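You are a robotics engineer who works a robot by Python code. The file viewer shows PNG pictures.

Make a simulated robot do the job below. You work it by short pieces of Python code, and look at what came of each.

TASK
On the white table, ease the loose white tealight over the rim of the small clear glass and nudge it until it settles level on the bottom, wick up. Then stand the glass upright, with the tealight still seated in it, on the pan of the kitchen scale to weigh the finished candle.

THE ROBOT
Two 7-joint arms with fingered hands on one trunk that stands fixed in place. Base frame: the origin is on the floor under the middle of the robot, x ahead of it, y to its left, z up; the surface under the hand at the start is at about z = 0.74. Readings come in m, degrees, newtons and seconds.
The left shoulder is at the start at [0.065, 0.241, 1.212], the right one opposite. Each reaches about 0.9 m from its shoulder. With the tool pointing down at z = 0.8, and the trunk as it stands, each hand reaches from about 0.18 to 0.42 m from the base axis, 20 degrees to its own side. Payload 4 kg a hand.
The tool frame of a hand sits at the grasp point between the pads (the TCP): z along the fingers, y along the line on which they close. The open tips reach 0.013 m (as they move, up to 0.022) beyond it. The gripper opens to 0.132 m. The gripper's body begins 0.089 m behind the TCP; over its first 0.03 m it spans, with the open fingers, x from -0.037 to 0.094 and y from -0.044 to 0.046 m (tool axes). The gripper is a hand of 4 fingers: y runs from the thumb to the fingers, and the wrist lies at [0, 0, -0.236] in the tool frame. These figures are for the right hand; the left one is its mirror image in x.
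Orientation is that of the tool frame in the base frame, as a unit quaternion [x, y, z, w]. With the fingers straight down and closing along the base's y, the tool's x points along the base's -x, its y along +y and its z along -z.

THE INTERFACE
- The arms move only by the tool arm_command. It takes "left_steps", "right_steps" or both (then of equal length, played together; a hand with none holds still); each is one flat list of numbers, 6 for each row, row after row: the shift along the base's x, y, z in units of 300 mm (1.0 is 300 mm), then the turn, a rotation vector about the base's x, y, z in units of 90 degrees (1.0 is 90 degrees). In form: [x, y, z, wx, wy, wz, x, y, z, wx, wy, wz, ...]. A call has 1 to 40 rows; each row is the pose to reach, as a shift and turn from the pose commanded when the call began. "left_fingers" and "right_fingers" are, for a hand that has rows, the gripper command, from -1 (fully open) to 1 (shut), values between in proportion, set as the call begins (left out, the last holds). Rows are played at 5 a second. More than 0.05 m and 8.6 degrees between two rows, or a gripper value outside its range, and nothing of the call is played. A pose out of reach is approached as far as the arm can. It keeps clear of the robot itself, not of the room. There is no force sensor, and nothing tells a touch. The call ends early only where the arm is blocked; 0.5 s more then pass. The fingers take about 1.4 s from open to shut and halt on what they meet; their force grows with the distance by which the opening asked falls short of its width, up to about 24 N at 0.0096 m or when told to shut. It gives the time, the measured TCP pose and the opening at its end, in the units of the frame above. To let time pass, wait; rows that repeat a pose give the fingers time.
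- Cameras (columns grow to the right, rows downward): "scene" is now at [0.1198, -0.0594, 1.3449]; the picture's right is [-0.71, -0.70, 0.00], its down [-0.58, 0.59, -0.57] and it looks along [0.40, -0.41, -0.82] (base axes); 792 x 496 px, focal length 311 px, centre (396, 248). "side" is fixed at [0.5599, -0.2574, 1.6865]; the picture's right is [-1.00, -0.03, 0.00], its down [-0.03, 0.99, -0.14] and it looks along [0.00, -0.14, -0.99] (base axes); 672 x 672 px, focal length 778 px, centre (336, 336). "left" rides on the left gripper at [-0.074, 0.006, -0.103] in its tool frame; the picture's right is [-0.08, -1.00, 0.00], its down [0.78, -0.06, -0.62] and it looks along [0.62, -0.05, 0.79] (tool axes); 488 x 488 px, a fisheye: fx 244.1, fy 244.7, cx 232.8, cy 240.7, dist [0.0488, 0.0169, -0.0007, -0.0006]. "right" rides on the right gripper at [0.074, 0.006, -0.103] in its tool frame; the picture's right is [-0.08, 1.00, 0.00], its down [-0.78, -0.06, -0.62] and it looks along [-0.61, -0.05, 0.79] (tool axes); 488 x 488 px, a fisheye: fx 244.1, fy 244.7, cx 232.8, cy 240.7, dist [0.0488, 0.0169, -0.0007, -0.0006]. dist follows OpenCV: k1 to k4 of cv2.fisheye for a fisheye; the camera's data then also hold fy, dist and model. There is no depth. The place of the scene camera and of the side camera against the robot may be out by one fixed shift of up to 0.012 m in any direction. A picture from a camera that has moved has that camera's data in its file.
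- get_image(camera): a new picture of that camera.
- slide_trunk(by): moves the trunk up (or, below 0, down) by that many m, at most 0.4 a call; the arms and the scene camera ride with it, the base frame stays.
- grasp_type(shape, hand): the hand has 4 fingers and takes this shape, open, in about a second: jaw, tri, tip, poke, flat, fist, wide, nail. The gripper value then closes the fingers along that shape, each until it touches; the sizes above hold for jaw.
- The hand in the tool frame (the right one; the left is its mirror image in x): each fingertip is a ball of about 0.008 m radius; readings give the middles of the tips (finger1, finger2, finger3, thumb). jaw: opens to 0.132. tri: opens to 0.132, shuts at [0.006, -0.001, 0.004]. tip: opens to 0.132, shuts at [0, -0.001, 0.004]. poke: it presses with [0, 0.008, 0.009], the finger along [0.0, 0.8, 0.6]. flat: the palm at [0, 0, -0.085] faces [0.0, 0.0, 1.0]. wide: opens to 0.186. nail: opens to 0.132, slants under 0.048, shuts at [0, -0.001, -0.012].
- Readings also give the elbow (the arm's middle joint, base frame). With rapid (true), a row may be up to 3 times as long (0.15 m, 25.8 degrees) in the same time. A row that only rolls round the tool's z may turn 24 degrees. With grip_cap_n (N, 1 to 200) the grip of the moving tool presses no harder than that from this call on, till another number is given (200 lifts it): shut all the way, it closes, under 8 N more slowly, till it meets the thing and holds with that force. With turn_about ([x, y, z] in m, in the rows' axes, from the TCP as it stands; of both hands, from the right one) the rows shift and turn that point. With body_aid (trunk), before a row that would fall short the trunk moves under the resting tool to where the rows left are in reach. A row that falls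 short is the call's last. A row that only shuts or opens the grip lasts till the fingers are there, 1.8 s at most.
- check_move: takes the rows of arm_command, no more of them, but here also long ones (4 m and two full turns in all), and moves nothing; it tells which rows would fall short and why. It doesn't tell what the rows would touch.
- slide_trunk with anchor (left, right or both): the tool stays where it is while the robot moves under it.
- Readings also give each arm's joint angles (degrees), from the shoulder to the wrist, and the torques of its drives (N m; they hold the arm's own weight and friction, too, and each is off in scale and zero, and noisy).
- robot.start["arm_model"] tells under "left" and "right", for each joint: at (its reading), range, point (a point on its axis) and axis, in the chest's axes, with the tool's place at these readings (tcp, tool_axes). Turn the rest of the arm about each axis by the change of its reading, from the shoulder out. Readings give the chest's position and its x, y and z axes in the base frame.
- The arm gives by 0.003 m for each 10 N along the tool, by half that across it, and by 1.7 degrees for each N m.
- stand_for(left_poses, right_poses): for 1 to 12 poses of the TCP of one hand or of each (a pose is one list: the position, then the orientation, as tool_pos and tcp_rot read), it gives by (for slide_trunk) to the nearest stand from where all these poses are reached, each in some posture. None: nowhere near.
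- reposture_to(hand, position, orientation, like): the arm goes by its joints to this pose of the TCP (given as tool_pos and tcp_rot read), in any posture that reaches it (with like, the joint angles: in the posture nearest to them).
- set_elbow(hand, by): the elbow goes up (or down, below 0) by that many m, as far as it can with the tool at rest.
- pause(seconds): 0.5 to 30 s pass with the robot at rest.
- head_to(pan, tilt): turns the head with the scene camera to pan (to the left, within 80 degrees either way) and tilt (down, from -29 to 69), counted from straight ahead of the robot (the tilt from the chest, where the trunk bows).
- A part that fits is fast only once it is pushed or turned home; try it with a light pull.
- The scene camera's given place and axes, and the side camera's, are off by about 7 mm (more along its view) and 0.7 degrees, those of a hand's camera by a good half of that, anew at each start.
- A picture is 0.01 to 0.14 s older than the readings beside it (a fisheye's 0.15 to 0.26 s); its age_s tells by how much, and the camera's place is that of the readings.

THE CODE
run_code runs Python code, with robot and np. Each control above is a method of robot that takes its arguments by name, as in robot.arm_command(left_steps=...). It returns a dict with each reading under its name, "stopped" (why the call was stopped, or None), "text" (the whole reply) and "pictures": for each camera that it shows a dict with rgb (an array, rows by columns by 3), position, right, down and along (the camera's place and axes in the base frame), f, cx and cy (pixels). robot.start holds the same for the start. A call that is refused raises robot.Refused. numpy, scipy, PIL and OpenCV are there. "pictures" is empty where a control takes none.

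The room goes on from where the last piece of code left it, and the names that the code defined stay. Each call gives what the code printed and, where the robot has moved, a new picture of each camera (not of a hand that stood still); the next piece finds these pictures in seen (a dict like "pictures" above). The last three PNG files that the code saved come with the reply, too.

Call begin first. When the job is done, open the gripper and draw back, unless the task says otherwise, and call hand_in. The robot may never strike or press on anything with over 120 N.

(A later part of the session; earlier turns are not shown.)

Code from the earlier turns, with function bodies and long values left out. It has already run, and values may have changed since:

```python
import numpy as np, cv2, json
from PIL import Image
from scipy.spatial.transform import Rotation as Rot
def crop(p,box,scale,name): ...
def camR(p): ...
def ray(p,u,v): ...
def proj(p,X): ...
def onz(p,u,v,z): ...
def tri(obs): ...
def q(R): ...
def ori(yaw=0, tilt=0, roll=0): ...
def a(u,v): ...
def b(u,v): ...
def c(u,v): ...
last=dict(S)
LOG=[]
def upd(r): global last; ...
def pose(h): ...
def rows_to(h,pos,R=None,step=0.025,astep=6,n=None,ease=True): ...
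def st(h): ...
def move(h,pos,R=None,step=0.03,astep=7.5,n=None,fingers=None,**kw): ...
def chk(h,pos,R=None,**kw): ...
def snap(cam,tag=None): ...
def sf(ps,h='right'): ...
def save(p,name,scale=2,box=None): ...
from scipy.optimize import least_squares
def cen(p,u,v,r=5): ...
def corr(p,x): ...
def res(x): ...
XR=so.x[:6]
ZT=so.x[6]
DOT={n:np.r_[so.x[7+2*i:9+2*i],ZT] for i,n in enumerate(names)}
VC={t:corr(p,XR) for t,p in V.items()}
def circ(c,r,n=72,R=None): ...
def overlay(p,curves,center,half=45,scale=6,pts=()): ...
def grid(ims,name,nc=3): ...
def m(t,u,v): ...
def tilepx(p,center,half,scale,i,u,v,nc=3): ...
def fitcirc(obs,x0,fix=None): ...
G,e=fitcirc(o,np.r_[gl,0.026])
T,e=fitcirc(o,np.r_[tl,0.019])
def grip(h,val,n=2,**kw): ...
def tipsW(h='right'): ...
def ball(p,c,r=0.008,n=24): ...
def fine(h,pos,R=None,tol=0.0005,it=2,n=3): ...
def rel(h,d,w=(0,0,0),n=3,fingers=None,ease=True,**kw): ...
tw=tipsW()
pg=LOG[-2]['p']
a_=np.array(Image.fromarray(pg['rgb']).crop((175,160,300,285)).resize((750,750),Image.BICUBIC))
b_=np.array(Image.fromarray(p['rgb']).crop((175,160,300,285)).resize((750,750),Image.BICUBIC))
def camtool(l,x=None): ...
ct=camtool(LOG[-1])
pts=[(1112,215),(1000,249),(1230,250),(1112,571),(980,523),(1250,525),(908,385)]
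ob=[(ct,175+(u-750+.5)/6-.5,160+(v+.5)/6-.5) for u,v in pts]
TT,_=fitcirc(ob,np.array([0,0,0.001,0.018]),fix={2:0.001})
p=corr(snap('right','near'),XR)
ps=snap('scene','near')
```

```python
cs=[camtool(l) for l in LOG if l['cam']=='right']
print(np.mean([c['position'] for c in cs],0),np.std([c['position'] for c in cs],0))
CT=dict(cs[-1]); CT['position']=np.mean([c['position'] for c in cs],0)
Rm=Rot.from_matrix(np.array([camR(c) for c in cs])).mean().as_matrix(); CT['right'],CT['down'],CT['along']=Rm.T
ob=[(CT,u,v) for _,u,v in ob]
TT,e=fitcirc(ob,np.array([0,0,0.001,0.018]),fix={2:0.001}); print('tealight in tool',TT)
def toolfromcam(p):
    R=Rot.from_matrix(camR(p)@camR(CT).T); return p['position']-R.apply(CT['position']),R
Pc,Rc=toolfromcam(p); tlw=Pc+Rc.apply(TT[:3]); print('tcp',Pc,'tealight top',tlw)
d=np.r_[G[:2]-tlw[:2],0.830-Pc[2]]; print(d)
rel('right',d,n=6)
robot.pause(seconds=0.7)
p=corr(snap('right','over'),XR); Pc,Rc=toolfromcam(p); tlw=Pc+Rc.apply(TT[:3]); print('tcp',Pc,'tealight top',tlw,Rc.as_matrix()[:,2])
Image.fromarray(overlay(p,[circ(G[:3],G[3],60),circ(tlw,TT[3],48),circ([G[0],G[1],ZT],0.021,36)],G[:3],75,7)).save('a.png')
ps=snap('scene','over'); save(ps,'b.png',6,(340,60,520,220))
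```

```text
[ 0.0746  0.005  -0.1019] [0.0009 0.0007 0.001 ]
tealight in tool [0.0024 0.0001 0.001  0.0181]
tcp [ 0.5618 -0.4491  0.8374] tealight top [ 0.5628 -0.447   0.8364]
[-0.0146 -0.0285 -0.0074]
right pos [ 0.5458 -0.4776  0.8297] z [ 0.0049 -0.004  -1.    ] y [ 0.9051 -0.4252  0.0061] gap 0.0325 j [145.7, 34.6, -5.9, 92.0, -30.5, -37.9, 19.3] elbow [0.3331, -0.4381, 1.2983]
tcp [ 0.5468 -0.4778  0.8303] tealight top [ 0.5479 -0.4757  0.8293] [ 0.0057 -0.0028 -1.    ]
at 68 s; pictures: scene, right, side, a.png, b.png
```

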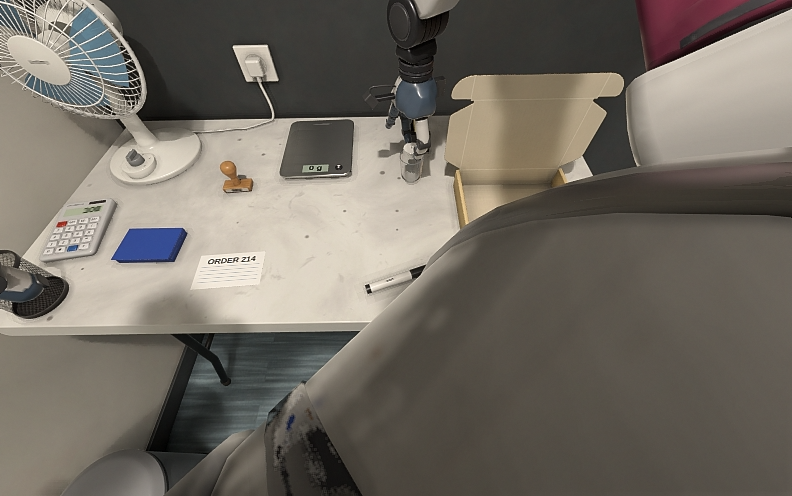

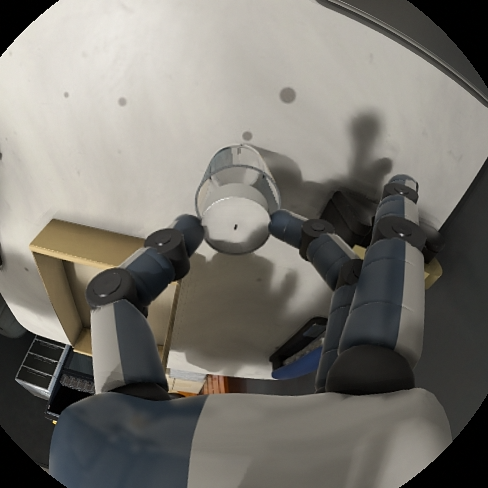

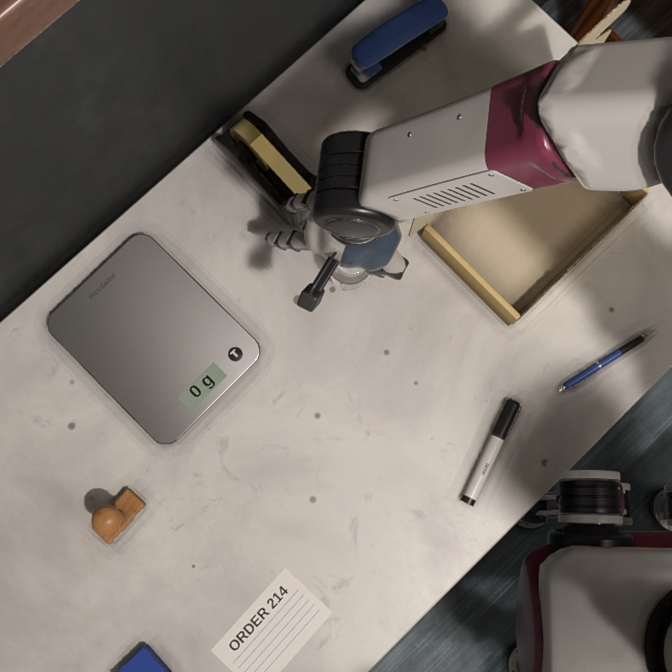

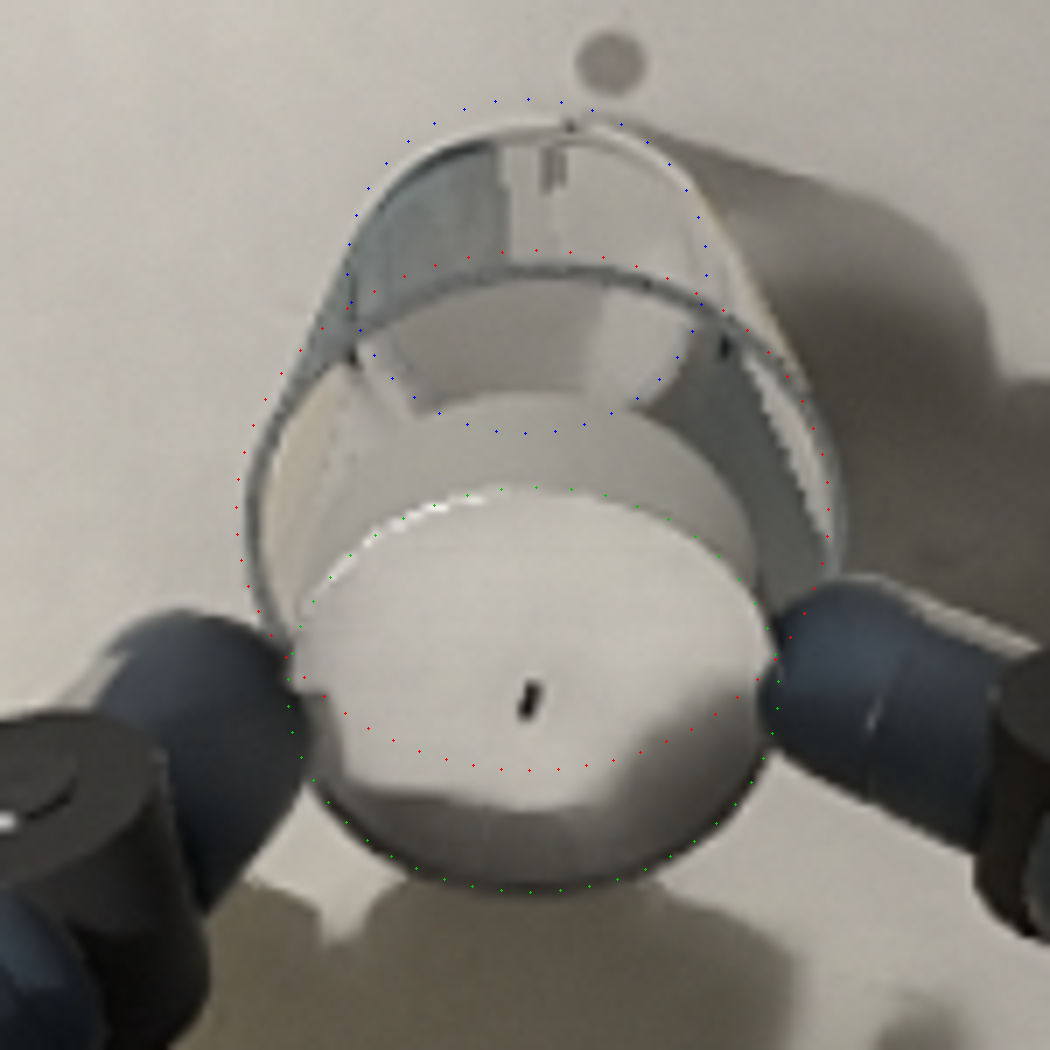

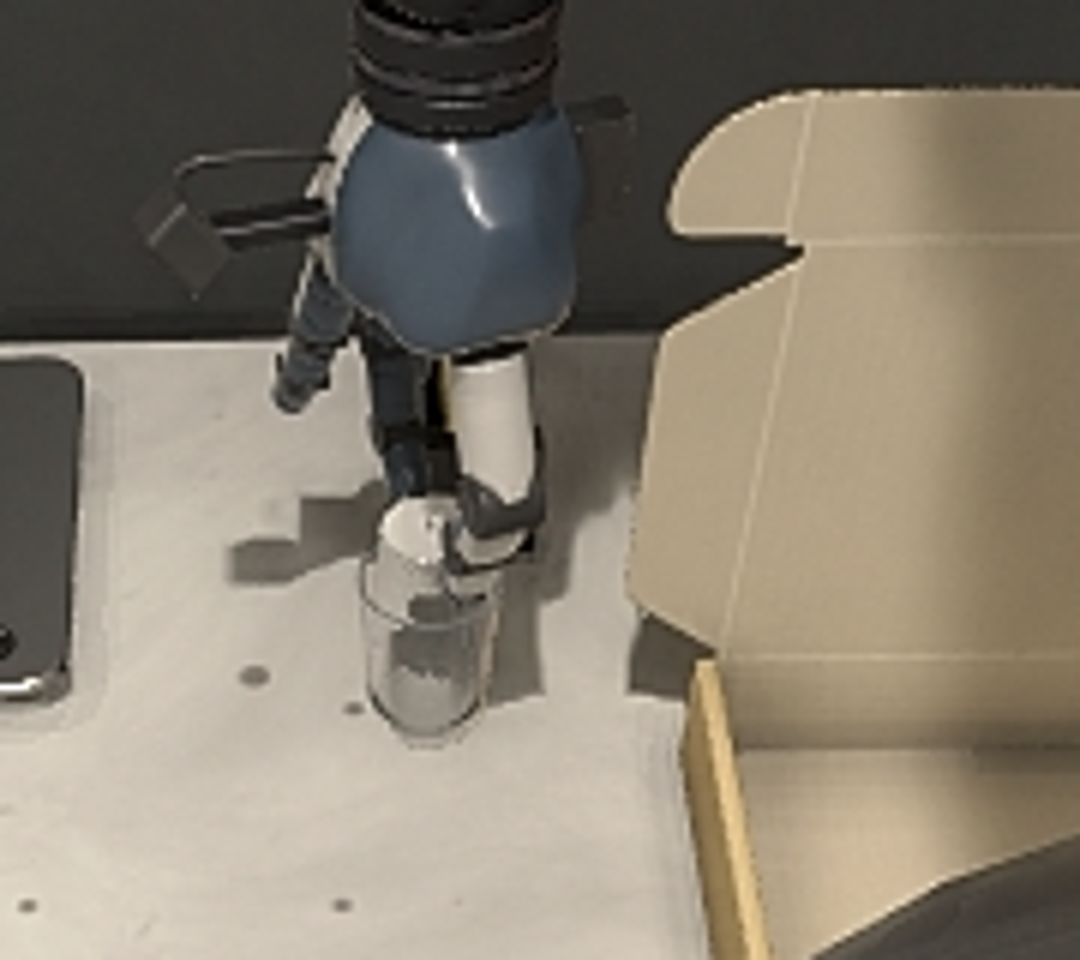

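```python
def pnp(p,ks=('d1','d2','d3','d4'),rr=dict(d1=11,d2=7,d3=6,d4=7,d5=8,d6=8),verbose=True):
    ob=[]
    for k in ks:
        u,v=proj(p,DOT[k])[0]; ob.append((k,)+cen(p,u,v,rr[k]))
    def f(x):
        pp=corr(p,x); return np.r_[np.concatenate([proj(pp,DOT[k])[0]-[u,v] for k,u,v in ob])/0.3,x[:3]/0.001,x[3:]/0.003]
    s=least_squares(f,np.zeros(6))
    if verbose: print('pnp',(s.x[:3]*1e3).round(2),np.degrees(s.x[3:]).round(2),'res',(s.fun[:-6]*0.3).round(2),'before',(f(np.zeros(6))[:-6]*0.3).round(2))
    return corr(p,s.x)
pts=[(540,270),(400,310),(700,305),(255,500),(290,405),(838,500),(800,385),(268,620)]
raw=[tilepx(p,G[:3],75,7,0,u,v,nc=1)[1:] for u,v in pts]
for pp in (p,pnp(p)):
    Pc,Rc=toolfromcam(pp); tlw=Pc+Rc.apply(TT[:3])
    o=[(pp,u,v) for u,v in raw]
    g1=fitcirc(o,G.copy(),fix={2:G[2]}); g2=fitcirc(o,G.copy(),fix={3:G[3]})
    print('tcp',Pc,'tl',tlw,'\n rim zfix',g1,'\n rfix',g2,'\n diff',(g1[0][:2]-tlw[:2])*1e3)
```

```text
pnp [-1.15 -0.63 -1.22] [ 0.07 -0.06  0.04] res [-0.01 -0.57 -0.17  0.03  0.21 -0.21 -0.07  0.68] before [-1.4  -2.52 -2.24 -1.66 -1.84 -1.78 -1.66 -1.  ]
tcp [ 0.5468 -0.4778  0.8303] tl [ 0.5479 -0.4757  0.8293] 
 rim zfix (array([ 0.5486, -0.4778,  0.804 ,  0.0256]), np.float64(0.3287605886084665)) 
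 rfix (array([ 0.5487, -0.4774,  0.8046,  0.0255]), np.float64(0.3287605886168151)) 
 diff [ 0.6774 -2.0853]
tcp [ 0.5464 -0.476   0.8307] tl [ 0.5474 -0.4739  0.8298] 
 rim zfix (array([ 0.548 , -0.4762,  0.804 ,  0.0257]), np.float64(0.3300181377267621)) 
 rfix (array([ 0.5483, -0.4756,  0.8051,  0.0255]), np.float64(0.3300181377326845)) 
 diff [ 0.5494 -2.3081]
at 68 s; pictures: none, as the robot has not moved
```

```python
rel('right',[0.0006,-0.0019,-0.010],n=5)
robot.pause(seconds=0.7)
p=pnp(corr(snap('right','over2'),XR)); Pc,Rc=toolfromcam(p); tlw=Pc+Rc.apply(TT[:3]); print('tcp',Pc,'tealight top',tlw,Rc.as_matrix()[:,2])
G2=np.array([0.5482,-0.4760,0.8044,0.0256])
Image.fromarray(overlay(p,[circ(G2[:3],G2[3],60),circ(tlw,TT[3],48),circ([G2[0],G2[1],ZT],0.021,36)],G2[:3],75,7)).save('a.png')
ps=snap('scene','over'); save(ps,'b.png',10,(370,110,470,200))
```

```text
right pos [ 0.5471 -0.4789  0.8205] z [ 0.0049 -0.004  -1.    ] y [ 0.9051 -0.4252  0.0061] gap 0.0325 j [144.2, 34.9, -5.6, 91.4, -30.5, -37.2, 19.1] elbow [0.3364, -0.4394, 1.2934]
pnp [-1.52 -0.24 -0.85] [ 0.   -0.07  0.04] res [-0.03 -0.61 -0.16  0.02  0.23 -0.21 -0.1   0.76] before [-2.1  -1.64 -2.62 -0.69 -2.05 -0.82 -2.31 -0.02]
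tcp [ 0.5466 -0.4781  0.8218] tealight top [ 0.5476 -0.476   0.8208] [ 0.0046 -0.0037 -1.    ]
at 70 s; pictures: scene, right, side, a.png, b.png
```

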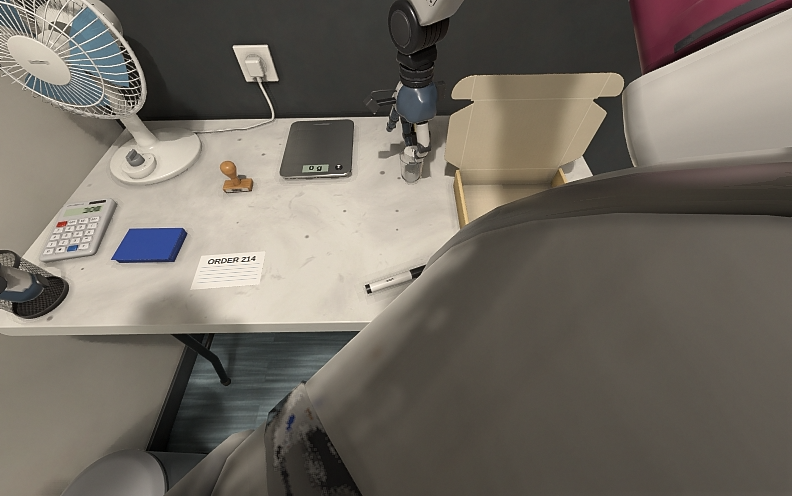

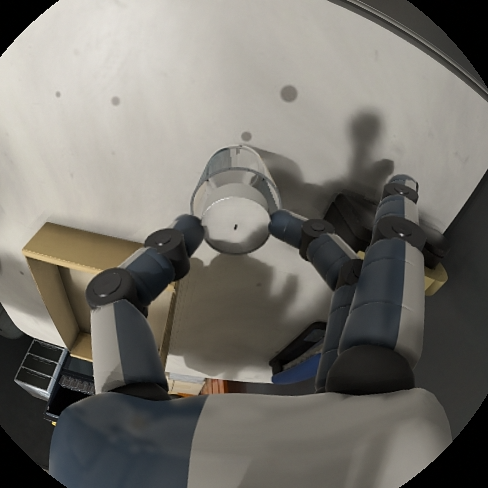

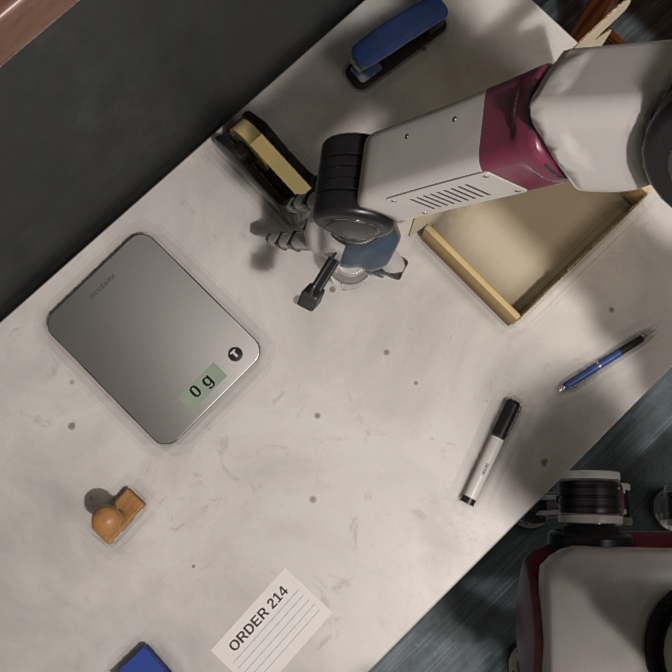

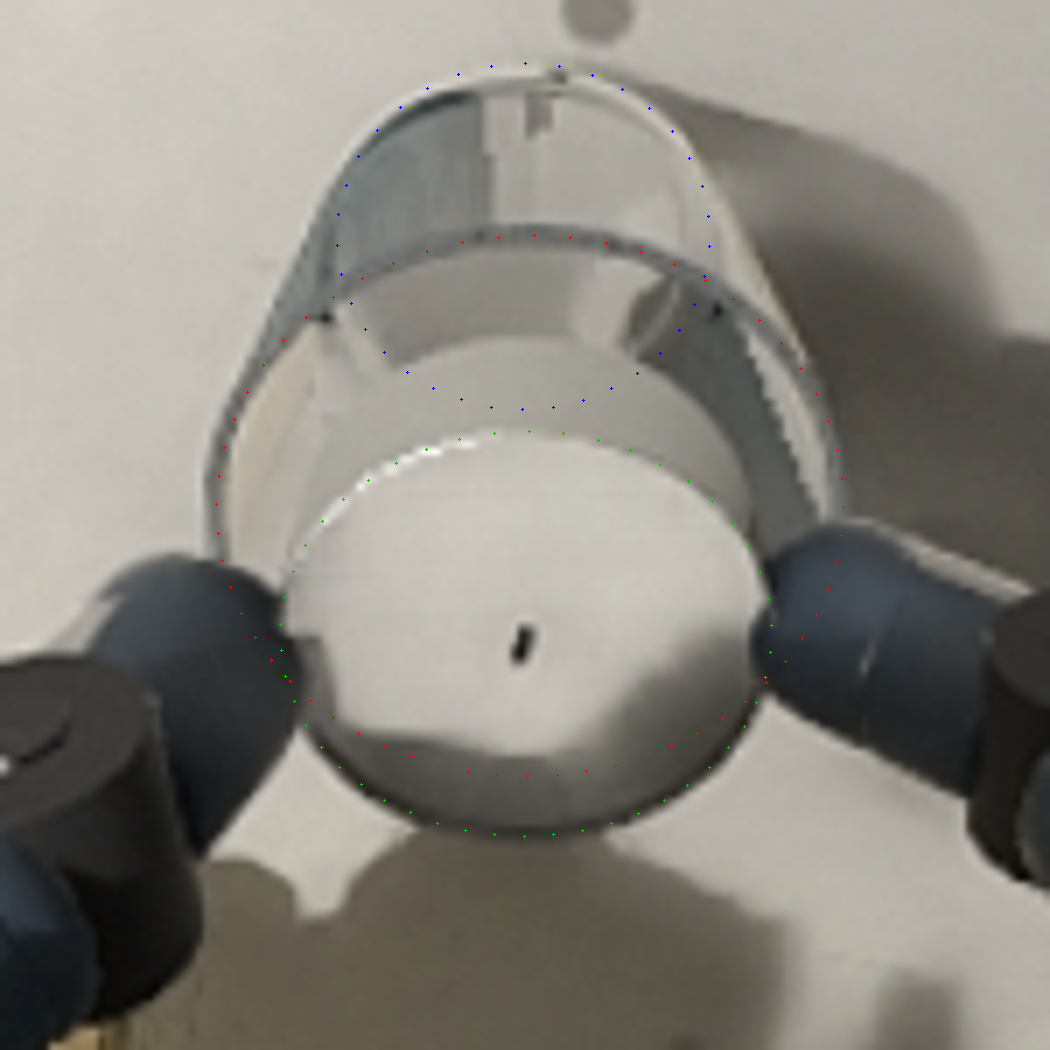

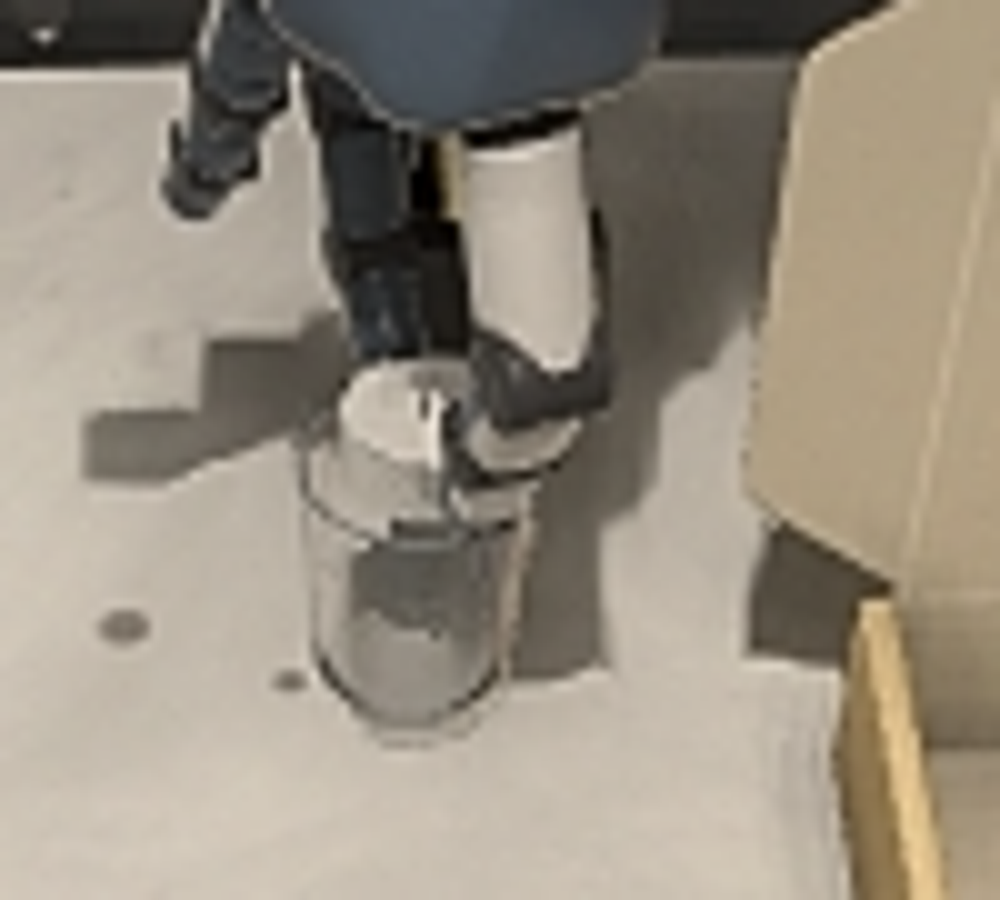

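```python
rel('right',[0.0002,0.0,-0.002],n=3)
robot.pause(seconds=1.0)
p=pnp(corr(snap('right','over3'),XR)); Pc,Rc=toolfromcam(p); tlw=Pc+Rc.apply(TT[:3]); print('tcp',Pc,'tealight top',tlw)
im0=overlay(p,[circ(G2[:3],G2[3],60),circ(tlw,TT[3],48)],G2[:3],75,5)
if np.linalg.norm(tlw[:2]-G2[:2])<0.0015:
    grip('right',0.05,n=4)
    robot.pause(seconds=1.0)
p=corr(snap('right','released'),XR)
im1=overlay(p,[],G2[:3],75,5)
Image.fromarray(np.hstack([im0,im1])).save('a.png')
ps=snap('scene','released'); save(ps,'b.png',10,(370,110,470,200))
```

```text
right pos [ 0.5472 -0.4803  0.8182] z [ 0.0032 -0.0051 -1.    ] y [ 0.9051 -0.4252  0.0051] gap 0.0325 j [143.8, 35.0, -5.5, 91.1, -30.5, -37.1, 19.0] elbow [0.3358, -0.4386, 1.2921]
pnp [-1.21 -0.4  -1.38] [ 0.05 -0.08  0.05] res [-0.   -0.55 -0.14  0.05  0.17 -0.23 -0.08  0.67] before [-1.5  -2.39 -2.56 -1.49 -2.23 -1.66 -1.87 -0.81]
tcp [ 0.5473 -0.4786  0.8196] tealight top [ 0.5483 -0.4764  0.8186]
0.05 gap 0.0625 [[0.023, 0.1029, -0.0132], [-0.0005, 0.0399, 0.0044], [-0.0229, 0.1027, -0.012], [0.0001, -0.0409, 0.004]]
at 75 s; pictures: scene, right, side, a.png, b.png
```

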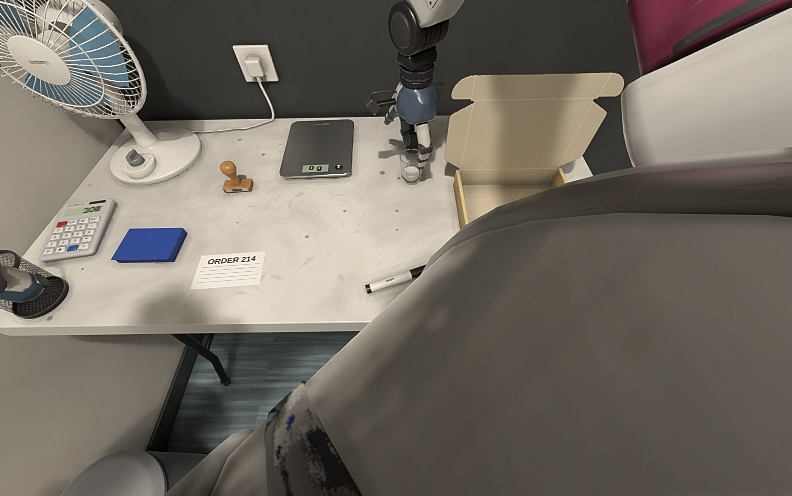

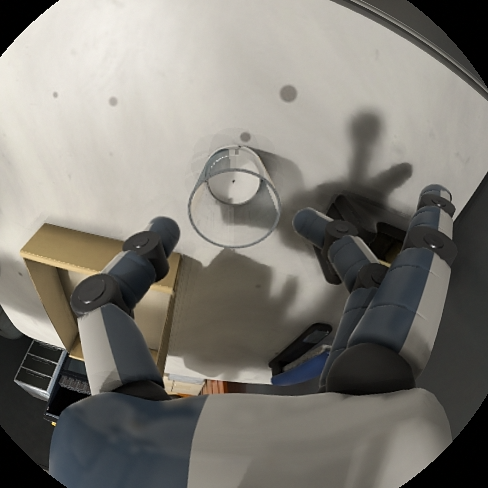

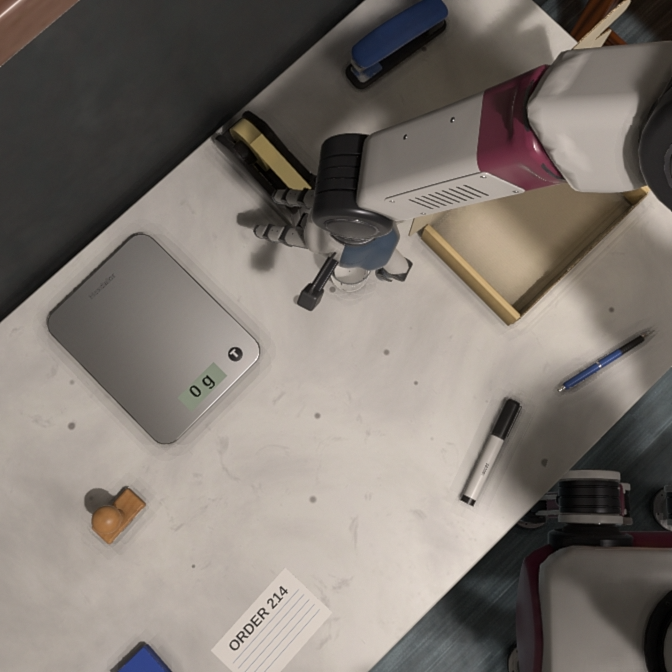

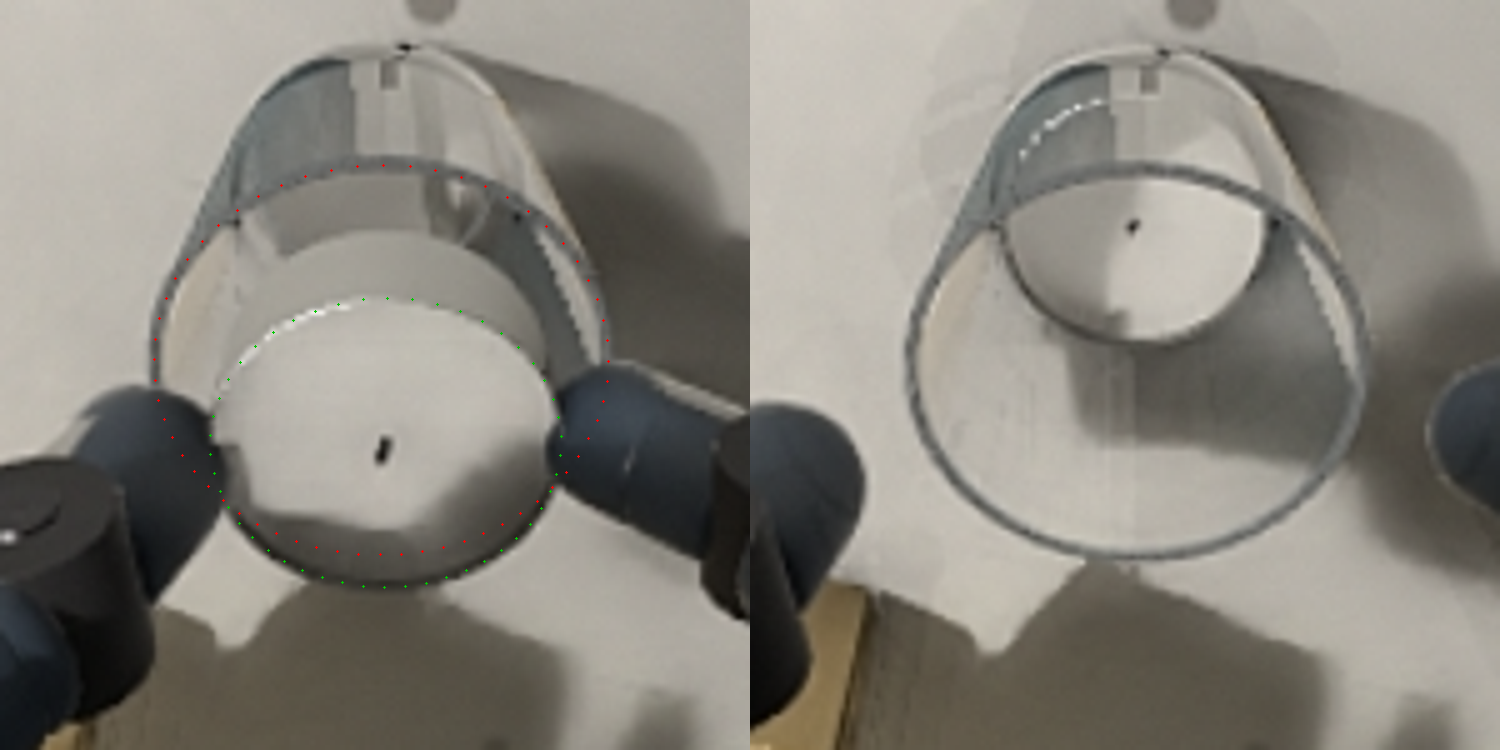

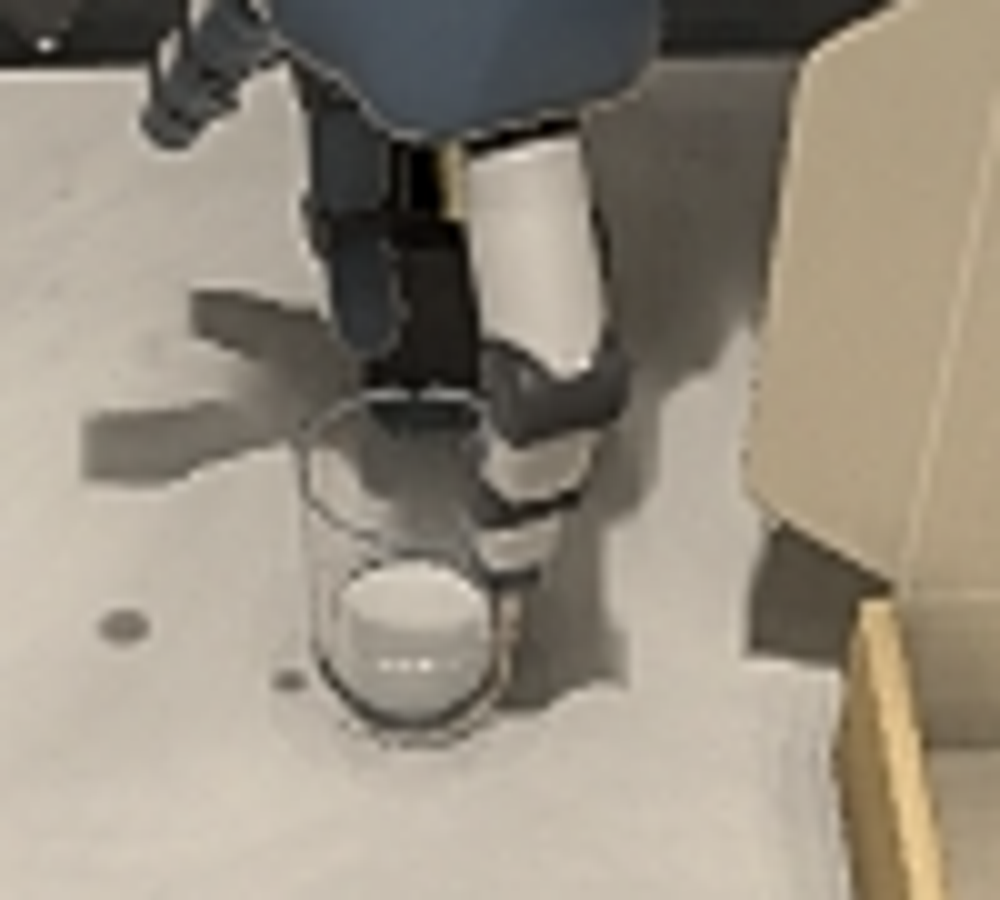

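```python
rel('right',[0,0,0.02],n=3)
move('right',[0.56,-0.42,0.845],None)
robot.pause(seconds=0.5); pa=corr(snap('right','v1'),XR)
chk('right',[0.555,-0.41,0.815],ori(-95,40))
chk('right',[0.585,-0.50,0.85],ori(-115,0))
```

```text
right pos [ 0.5476 -0.4797  0.838 ] z [ 0.0049 -0.004  -1.    ] y [ 0.9051 -0.4252  0.0061] gap 0.0625 j [146.8, 34.6, -6.4, 91.9, -30.1, -38.9, 18.8] elbow [0.329, -0.4382, 1.3075]
right pos [ 0.5597 -0.4205  0.8465] z [ 0.0032 -0.0051 -1.    ] y [ 0.9051 -0.4252  0.0051] gap 0.0625 j [146.6, 27.5, -3.7, 95.8, -27.4, -36.9, 24.4] elbow [0.3475, -0.3993, 1.3178]
every row is in reach
right fingertips at the last pose, as now bent (base frame): [[0.66, -0.393, 0.808], [0.594, -0.416, 0.81], [0.657, -0.429, 0.837], [0.514, -0.409, 0.811]]
every row is in reach
right fingertips at the last pose, as now bent (base frame): [[0.688, -0.522, 0.86], [0.621, -0.516, 0.844], [0.669, -0.564, 0.86], [0.548, -0.482, 0.845]]
at 77 s; pictures: scene, right, side
```

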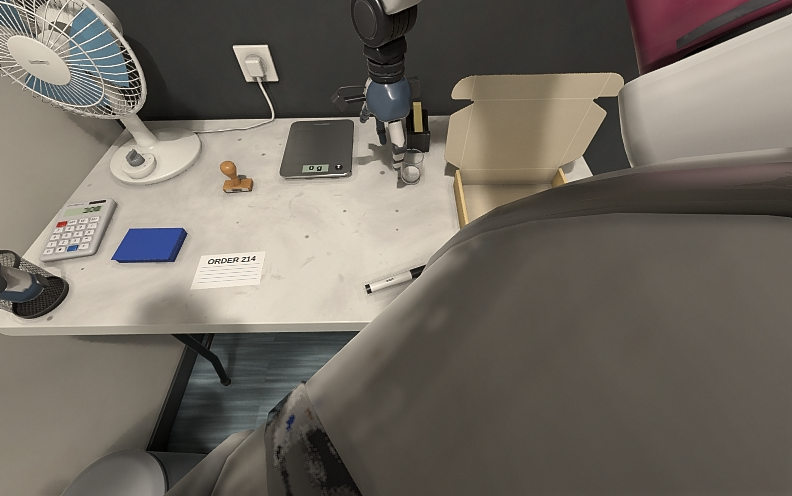

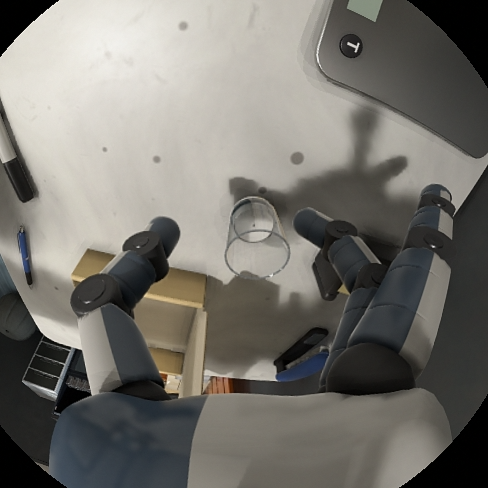

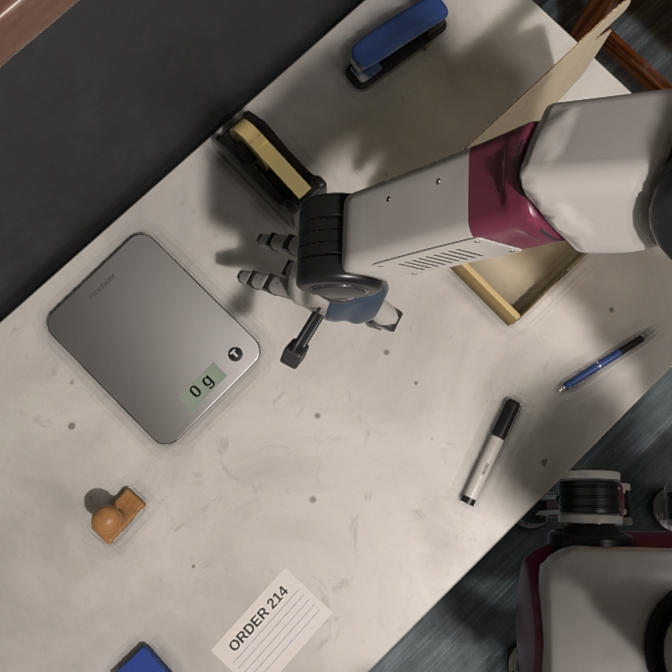

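```python
move('right',[0.555,-0.415,0.815],ori(-95,40))
robot.pause(seconds=0.5); pb=corr(snap('right','v2'),XR)
chk('right',[0.50,-0.42,0.825],ori(-50,40))
C0=np.array([G2[0],G2[1],0.7605])
ims=[overlay(pp,[],C0+[0,0,0.01],50,7) for pp in (pa,pb)]+[overlay(pp,[circ(C0,0.0181,36),circ(C0-[0,0,0.015],0.0181,36),circ(G2[:3],G2[3],36)],C0+[0,0,0.01],50,7) for pp in (pa,pb)]
grid(ims,'a.png',2)
```

```text
right pos [ 0.5553 -0.4143  0.8132] z [-0.0596 -0.6375 -0.7682] y [ 0.9964 -0.0851 -0.0068] gap 0.0628 j [130.8, -11.3, -14.9, 97.2, -39.7, -34.2, 42.2] elbow [0.4204, -0.1817, 1.2655]
every row is in reach
right fingertips at the last pose, as now bent (base frame): [[0.563, -0.335, 0.82], [0.532, -0.398, 0.822], [0.585, -0.362, 0.85], [0.47, -0.449, 0.822]]
at 80 s; pictures: scene, right, side, a.png
```

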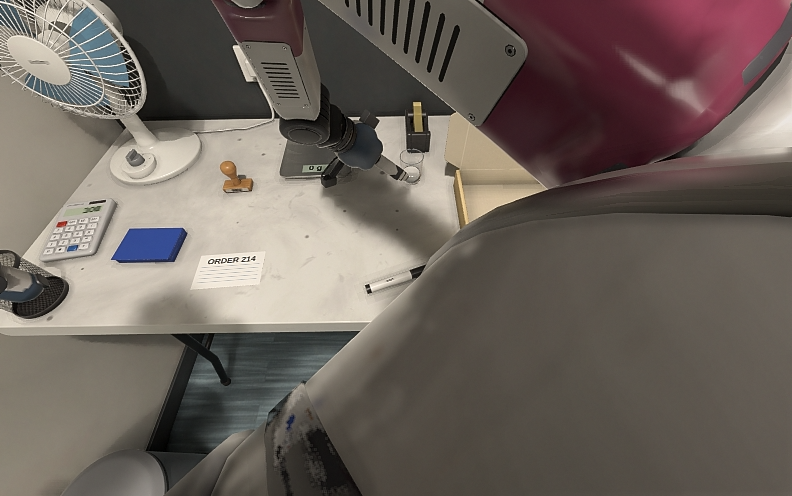

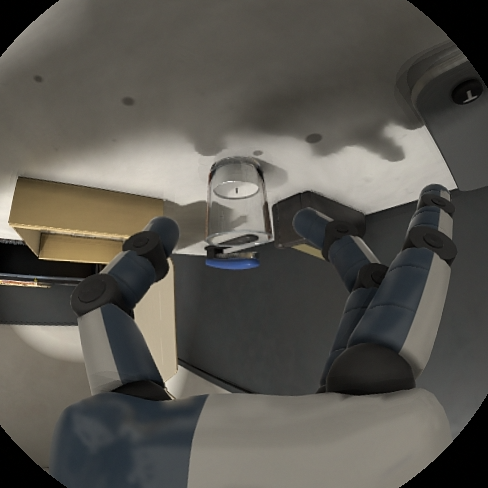

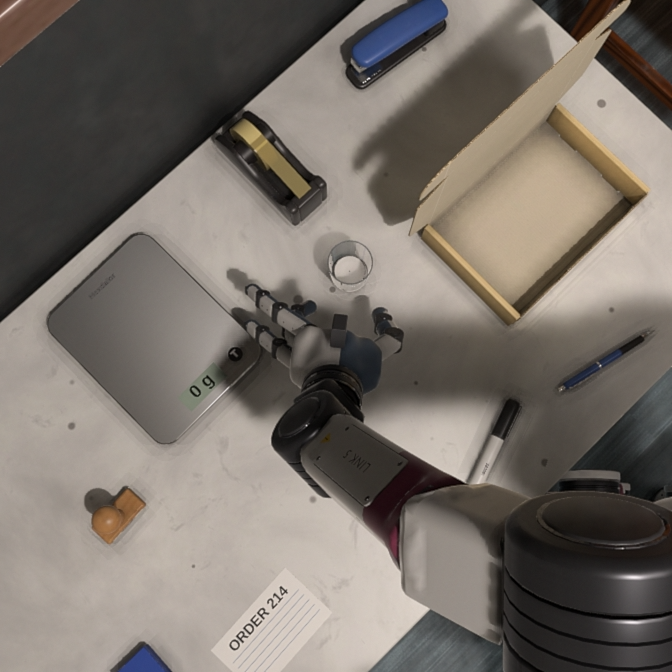

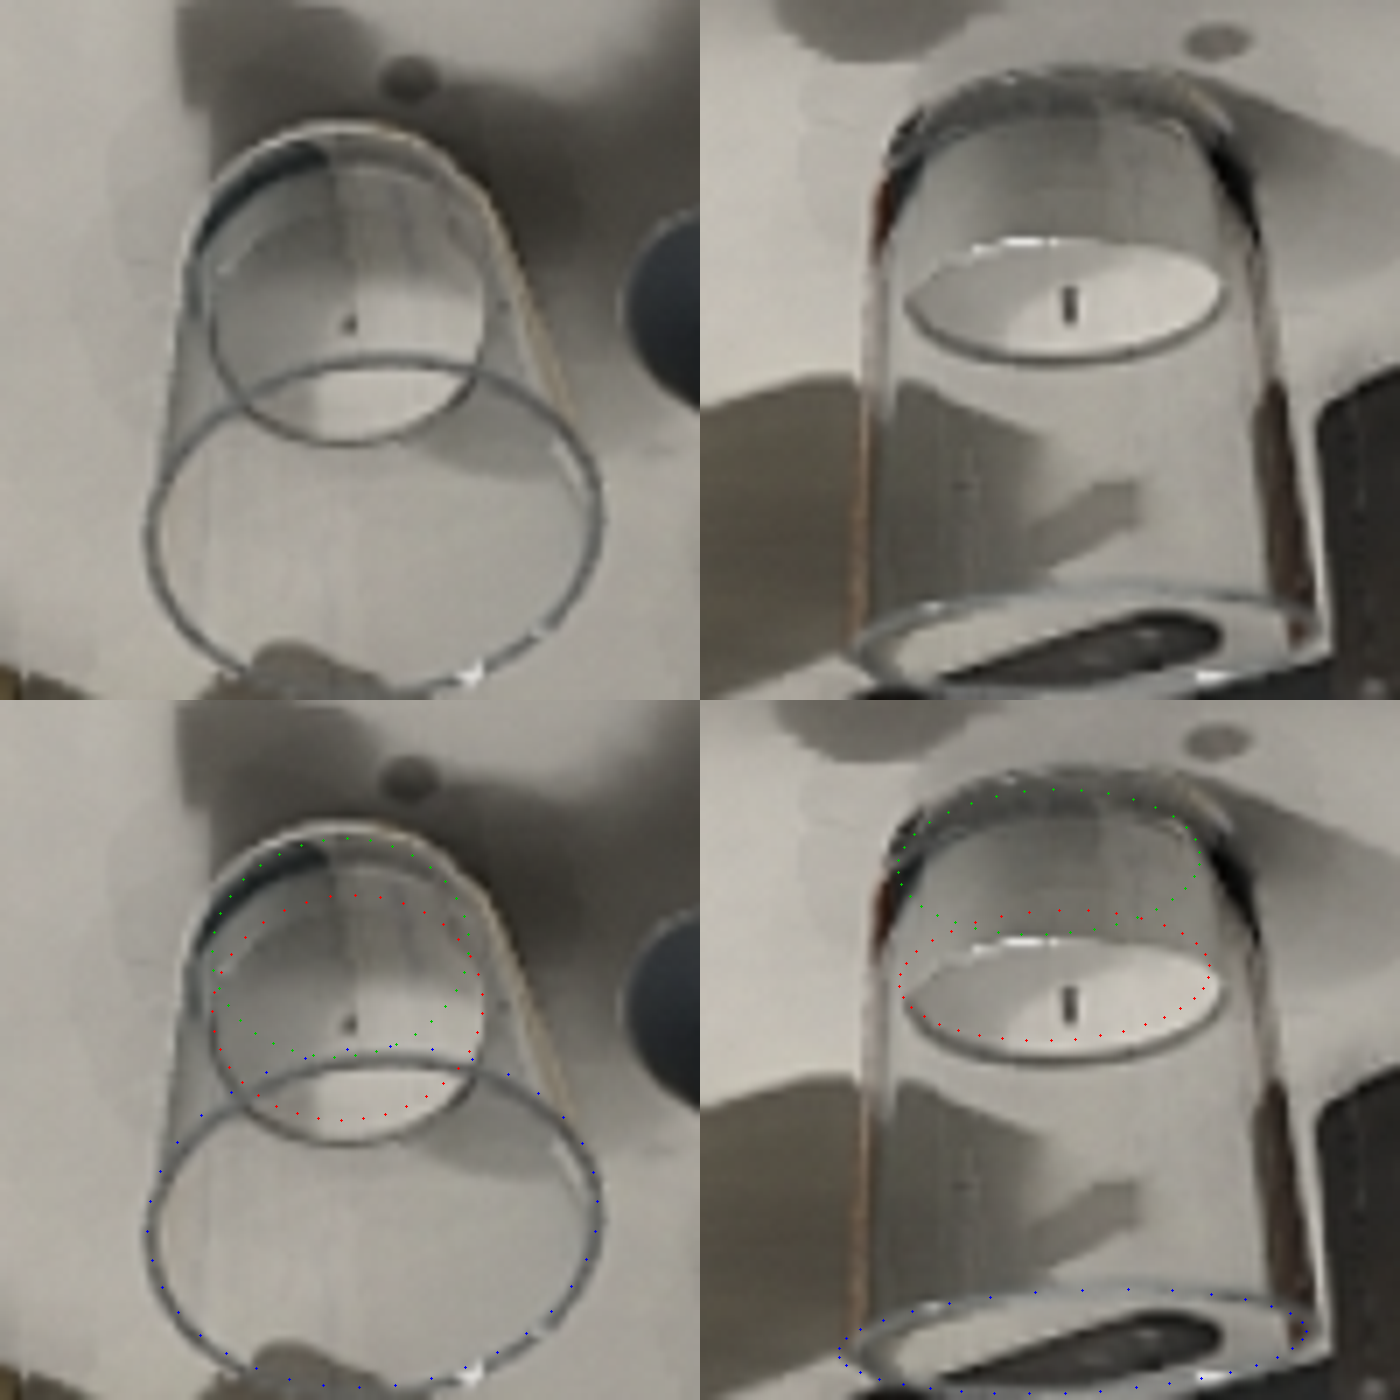

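```python
chk('right',[0.555,-0.425,0.80],ori(-90,55))
pr=[l for l in LOG if l['tag']=='released' and l['cam']=='right'][0]['p']; pr=corr(pr,XR)
prn=pnp(pr); pan=pnp(pa,('d1','d2','d3','d5')); pbn=pnp(pb,('d2','d3','d4'))
E=[]
for u,v in [(1135,343),(1050,312),(1220,314),(1005,235),(1268,235),(1090,101),(1030,145)]:
    E.append((prn,)+tilepx(pr,G2[:3],75,5,1,u,v,nc=2)[1:])
for u,v in [(345,445),(260,415),(435,415),(209,325),(488,310),(228,268)]:
    E.append((pan,)+tilepx(pa,C0+[0,0,0.01],50,7,0,u,v,nc=2)[1:])
for u,v in [(1060,364),(960,348),(1170,342),(904,303),(1226,290),(1025,241),(980,250),(1120,240),(1180,254)]:
    E.append((pbn,)+tilepx(pb,C0+[0,0,0.01],50,7,1,u,v,nc=2)[1:])
def fittilt(E,x0):
    def f(x):
        o=[]; CC=circ(x[:3],x[3],720,Rot.from_rotvec([x[4],x[5],0]))
        for p_,u,v in E:
            C=proj(p_,CC); j=np.hypot(C[:,0]-u,C[:,1]-v).argmin(); tn=C[(j+1)%720]-C[j-1]; tn/=np.linalg.norm(tn)
            o.append(tn[0]*(v-C[j,1])-tn[1]*(u-C[j,0]))
        return np.array(o)
    s=least_squares(f,x0,x_scale=[.001]*4+[.05]*2); return s.x[:4],np.degrees(s.x[4:]),np.std(s.fun)
print(fittilt(E,np.r_[C0,0.018,0,0]))
```

```text
every row is in reach
right fingertips at the last pose, as now bent (base frame): [[0.658, -0.402, 0.789], [0.594, -0.429, 0.798], [0.658, -0.429, 0.827], [0.514, -0.429, 0.798]]
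pnp [-1.27 -0.39 -1.46] [ 0.05 -0.09  0.07] res [ 0.01 -0.57 -0.14  0.03  0.18 -0.24 -0.1   0.71] before [-1.55 -2.46 -2.69 -1.57 -2.35 -1.74 -1.99 -0.8 ]
pnp [-0.32 -1.18 -0.32] [ 0.13 -0.04 -0.01] res [-0.11 -0.14 -0.16  0.21  0.17 -0.05  0.07 -0.12] before [-0.62 -2.11 -0.76 -1.69 -0.43 -1.87 -0.54 -2.1 ]
pnp [-1.7  -0.28 -1.46] [ 0.09 -0.13 -0.08] res [-0.15  0.2  -0.01 -0.14  0.07 -0.13] before [-4.62 -1.47 -4.95 -1.5  -2.61 -1.59]
(array([ 0.5479, -0.4751,  0.7631,  0.0188]), array([ 0.892 , -1.7374]), np.float64(0.4477590772469728))
at 80 s; pictures: scene, side
```

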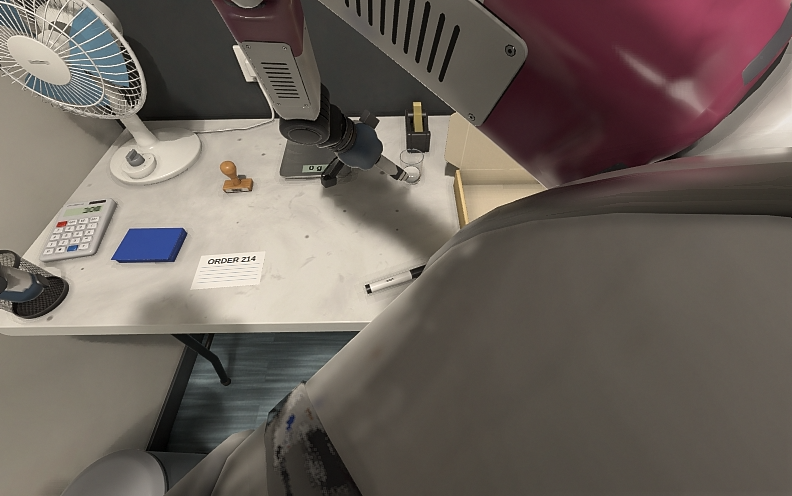

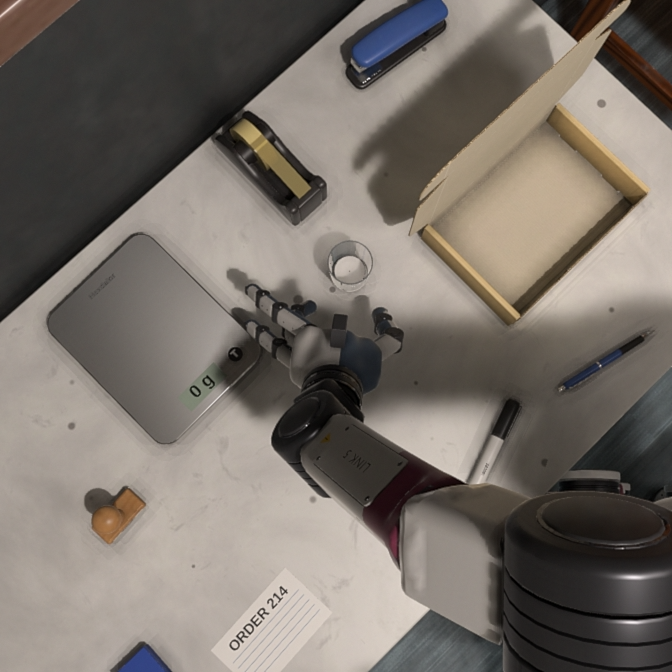

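```python
move('right',[0.548,-0.43,0.80],ori(-90,56))
robot.pause(seconds=0.5)
acc=[]
for i in range(4):
    pc=corr(snap('right','v3'),XR); acc.append(pc['rgb'].astype(float))
pc=dict(pc); pc['rgb']=np.mean(acc,0).astype(np.uint8); print(pc['position'])
C1=np.array([0.5479,-0.4751,0.7631])
Image.fromarray(overlay(pc,[],C1+[0,0,0.005],55,10)).save('a.png')
# empty glass, low view, for the floor
Image.fromarray(np.hstack([overlay(VC['cal5'],[],C1-[0,0,0.012],30,12),overlay(VC['cal6'],[],C1-[0,0,0.012],30,12)])).save('b.png')
```

```text
right pos [ 0.5479 -0.4295  0.8006] z [ 0.0074 -0.83   -0.5577] y [0.9999 0.0022 0.0101] gap 0.0628 j [125.3, -7.0, -5.4, 97.8, -73.4, -51.2, 71.1] elbow [0.4315, -0.2034, 1.2252]
[ 0.5525 -0.3054  0.7965]
at 82 s; pictures: scene, right, side, a.png, b.png
```

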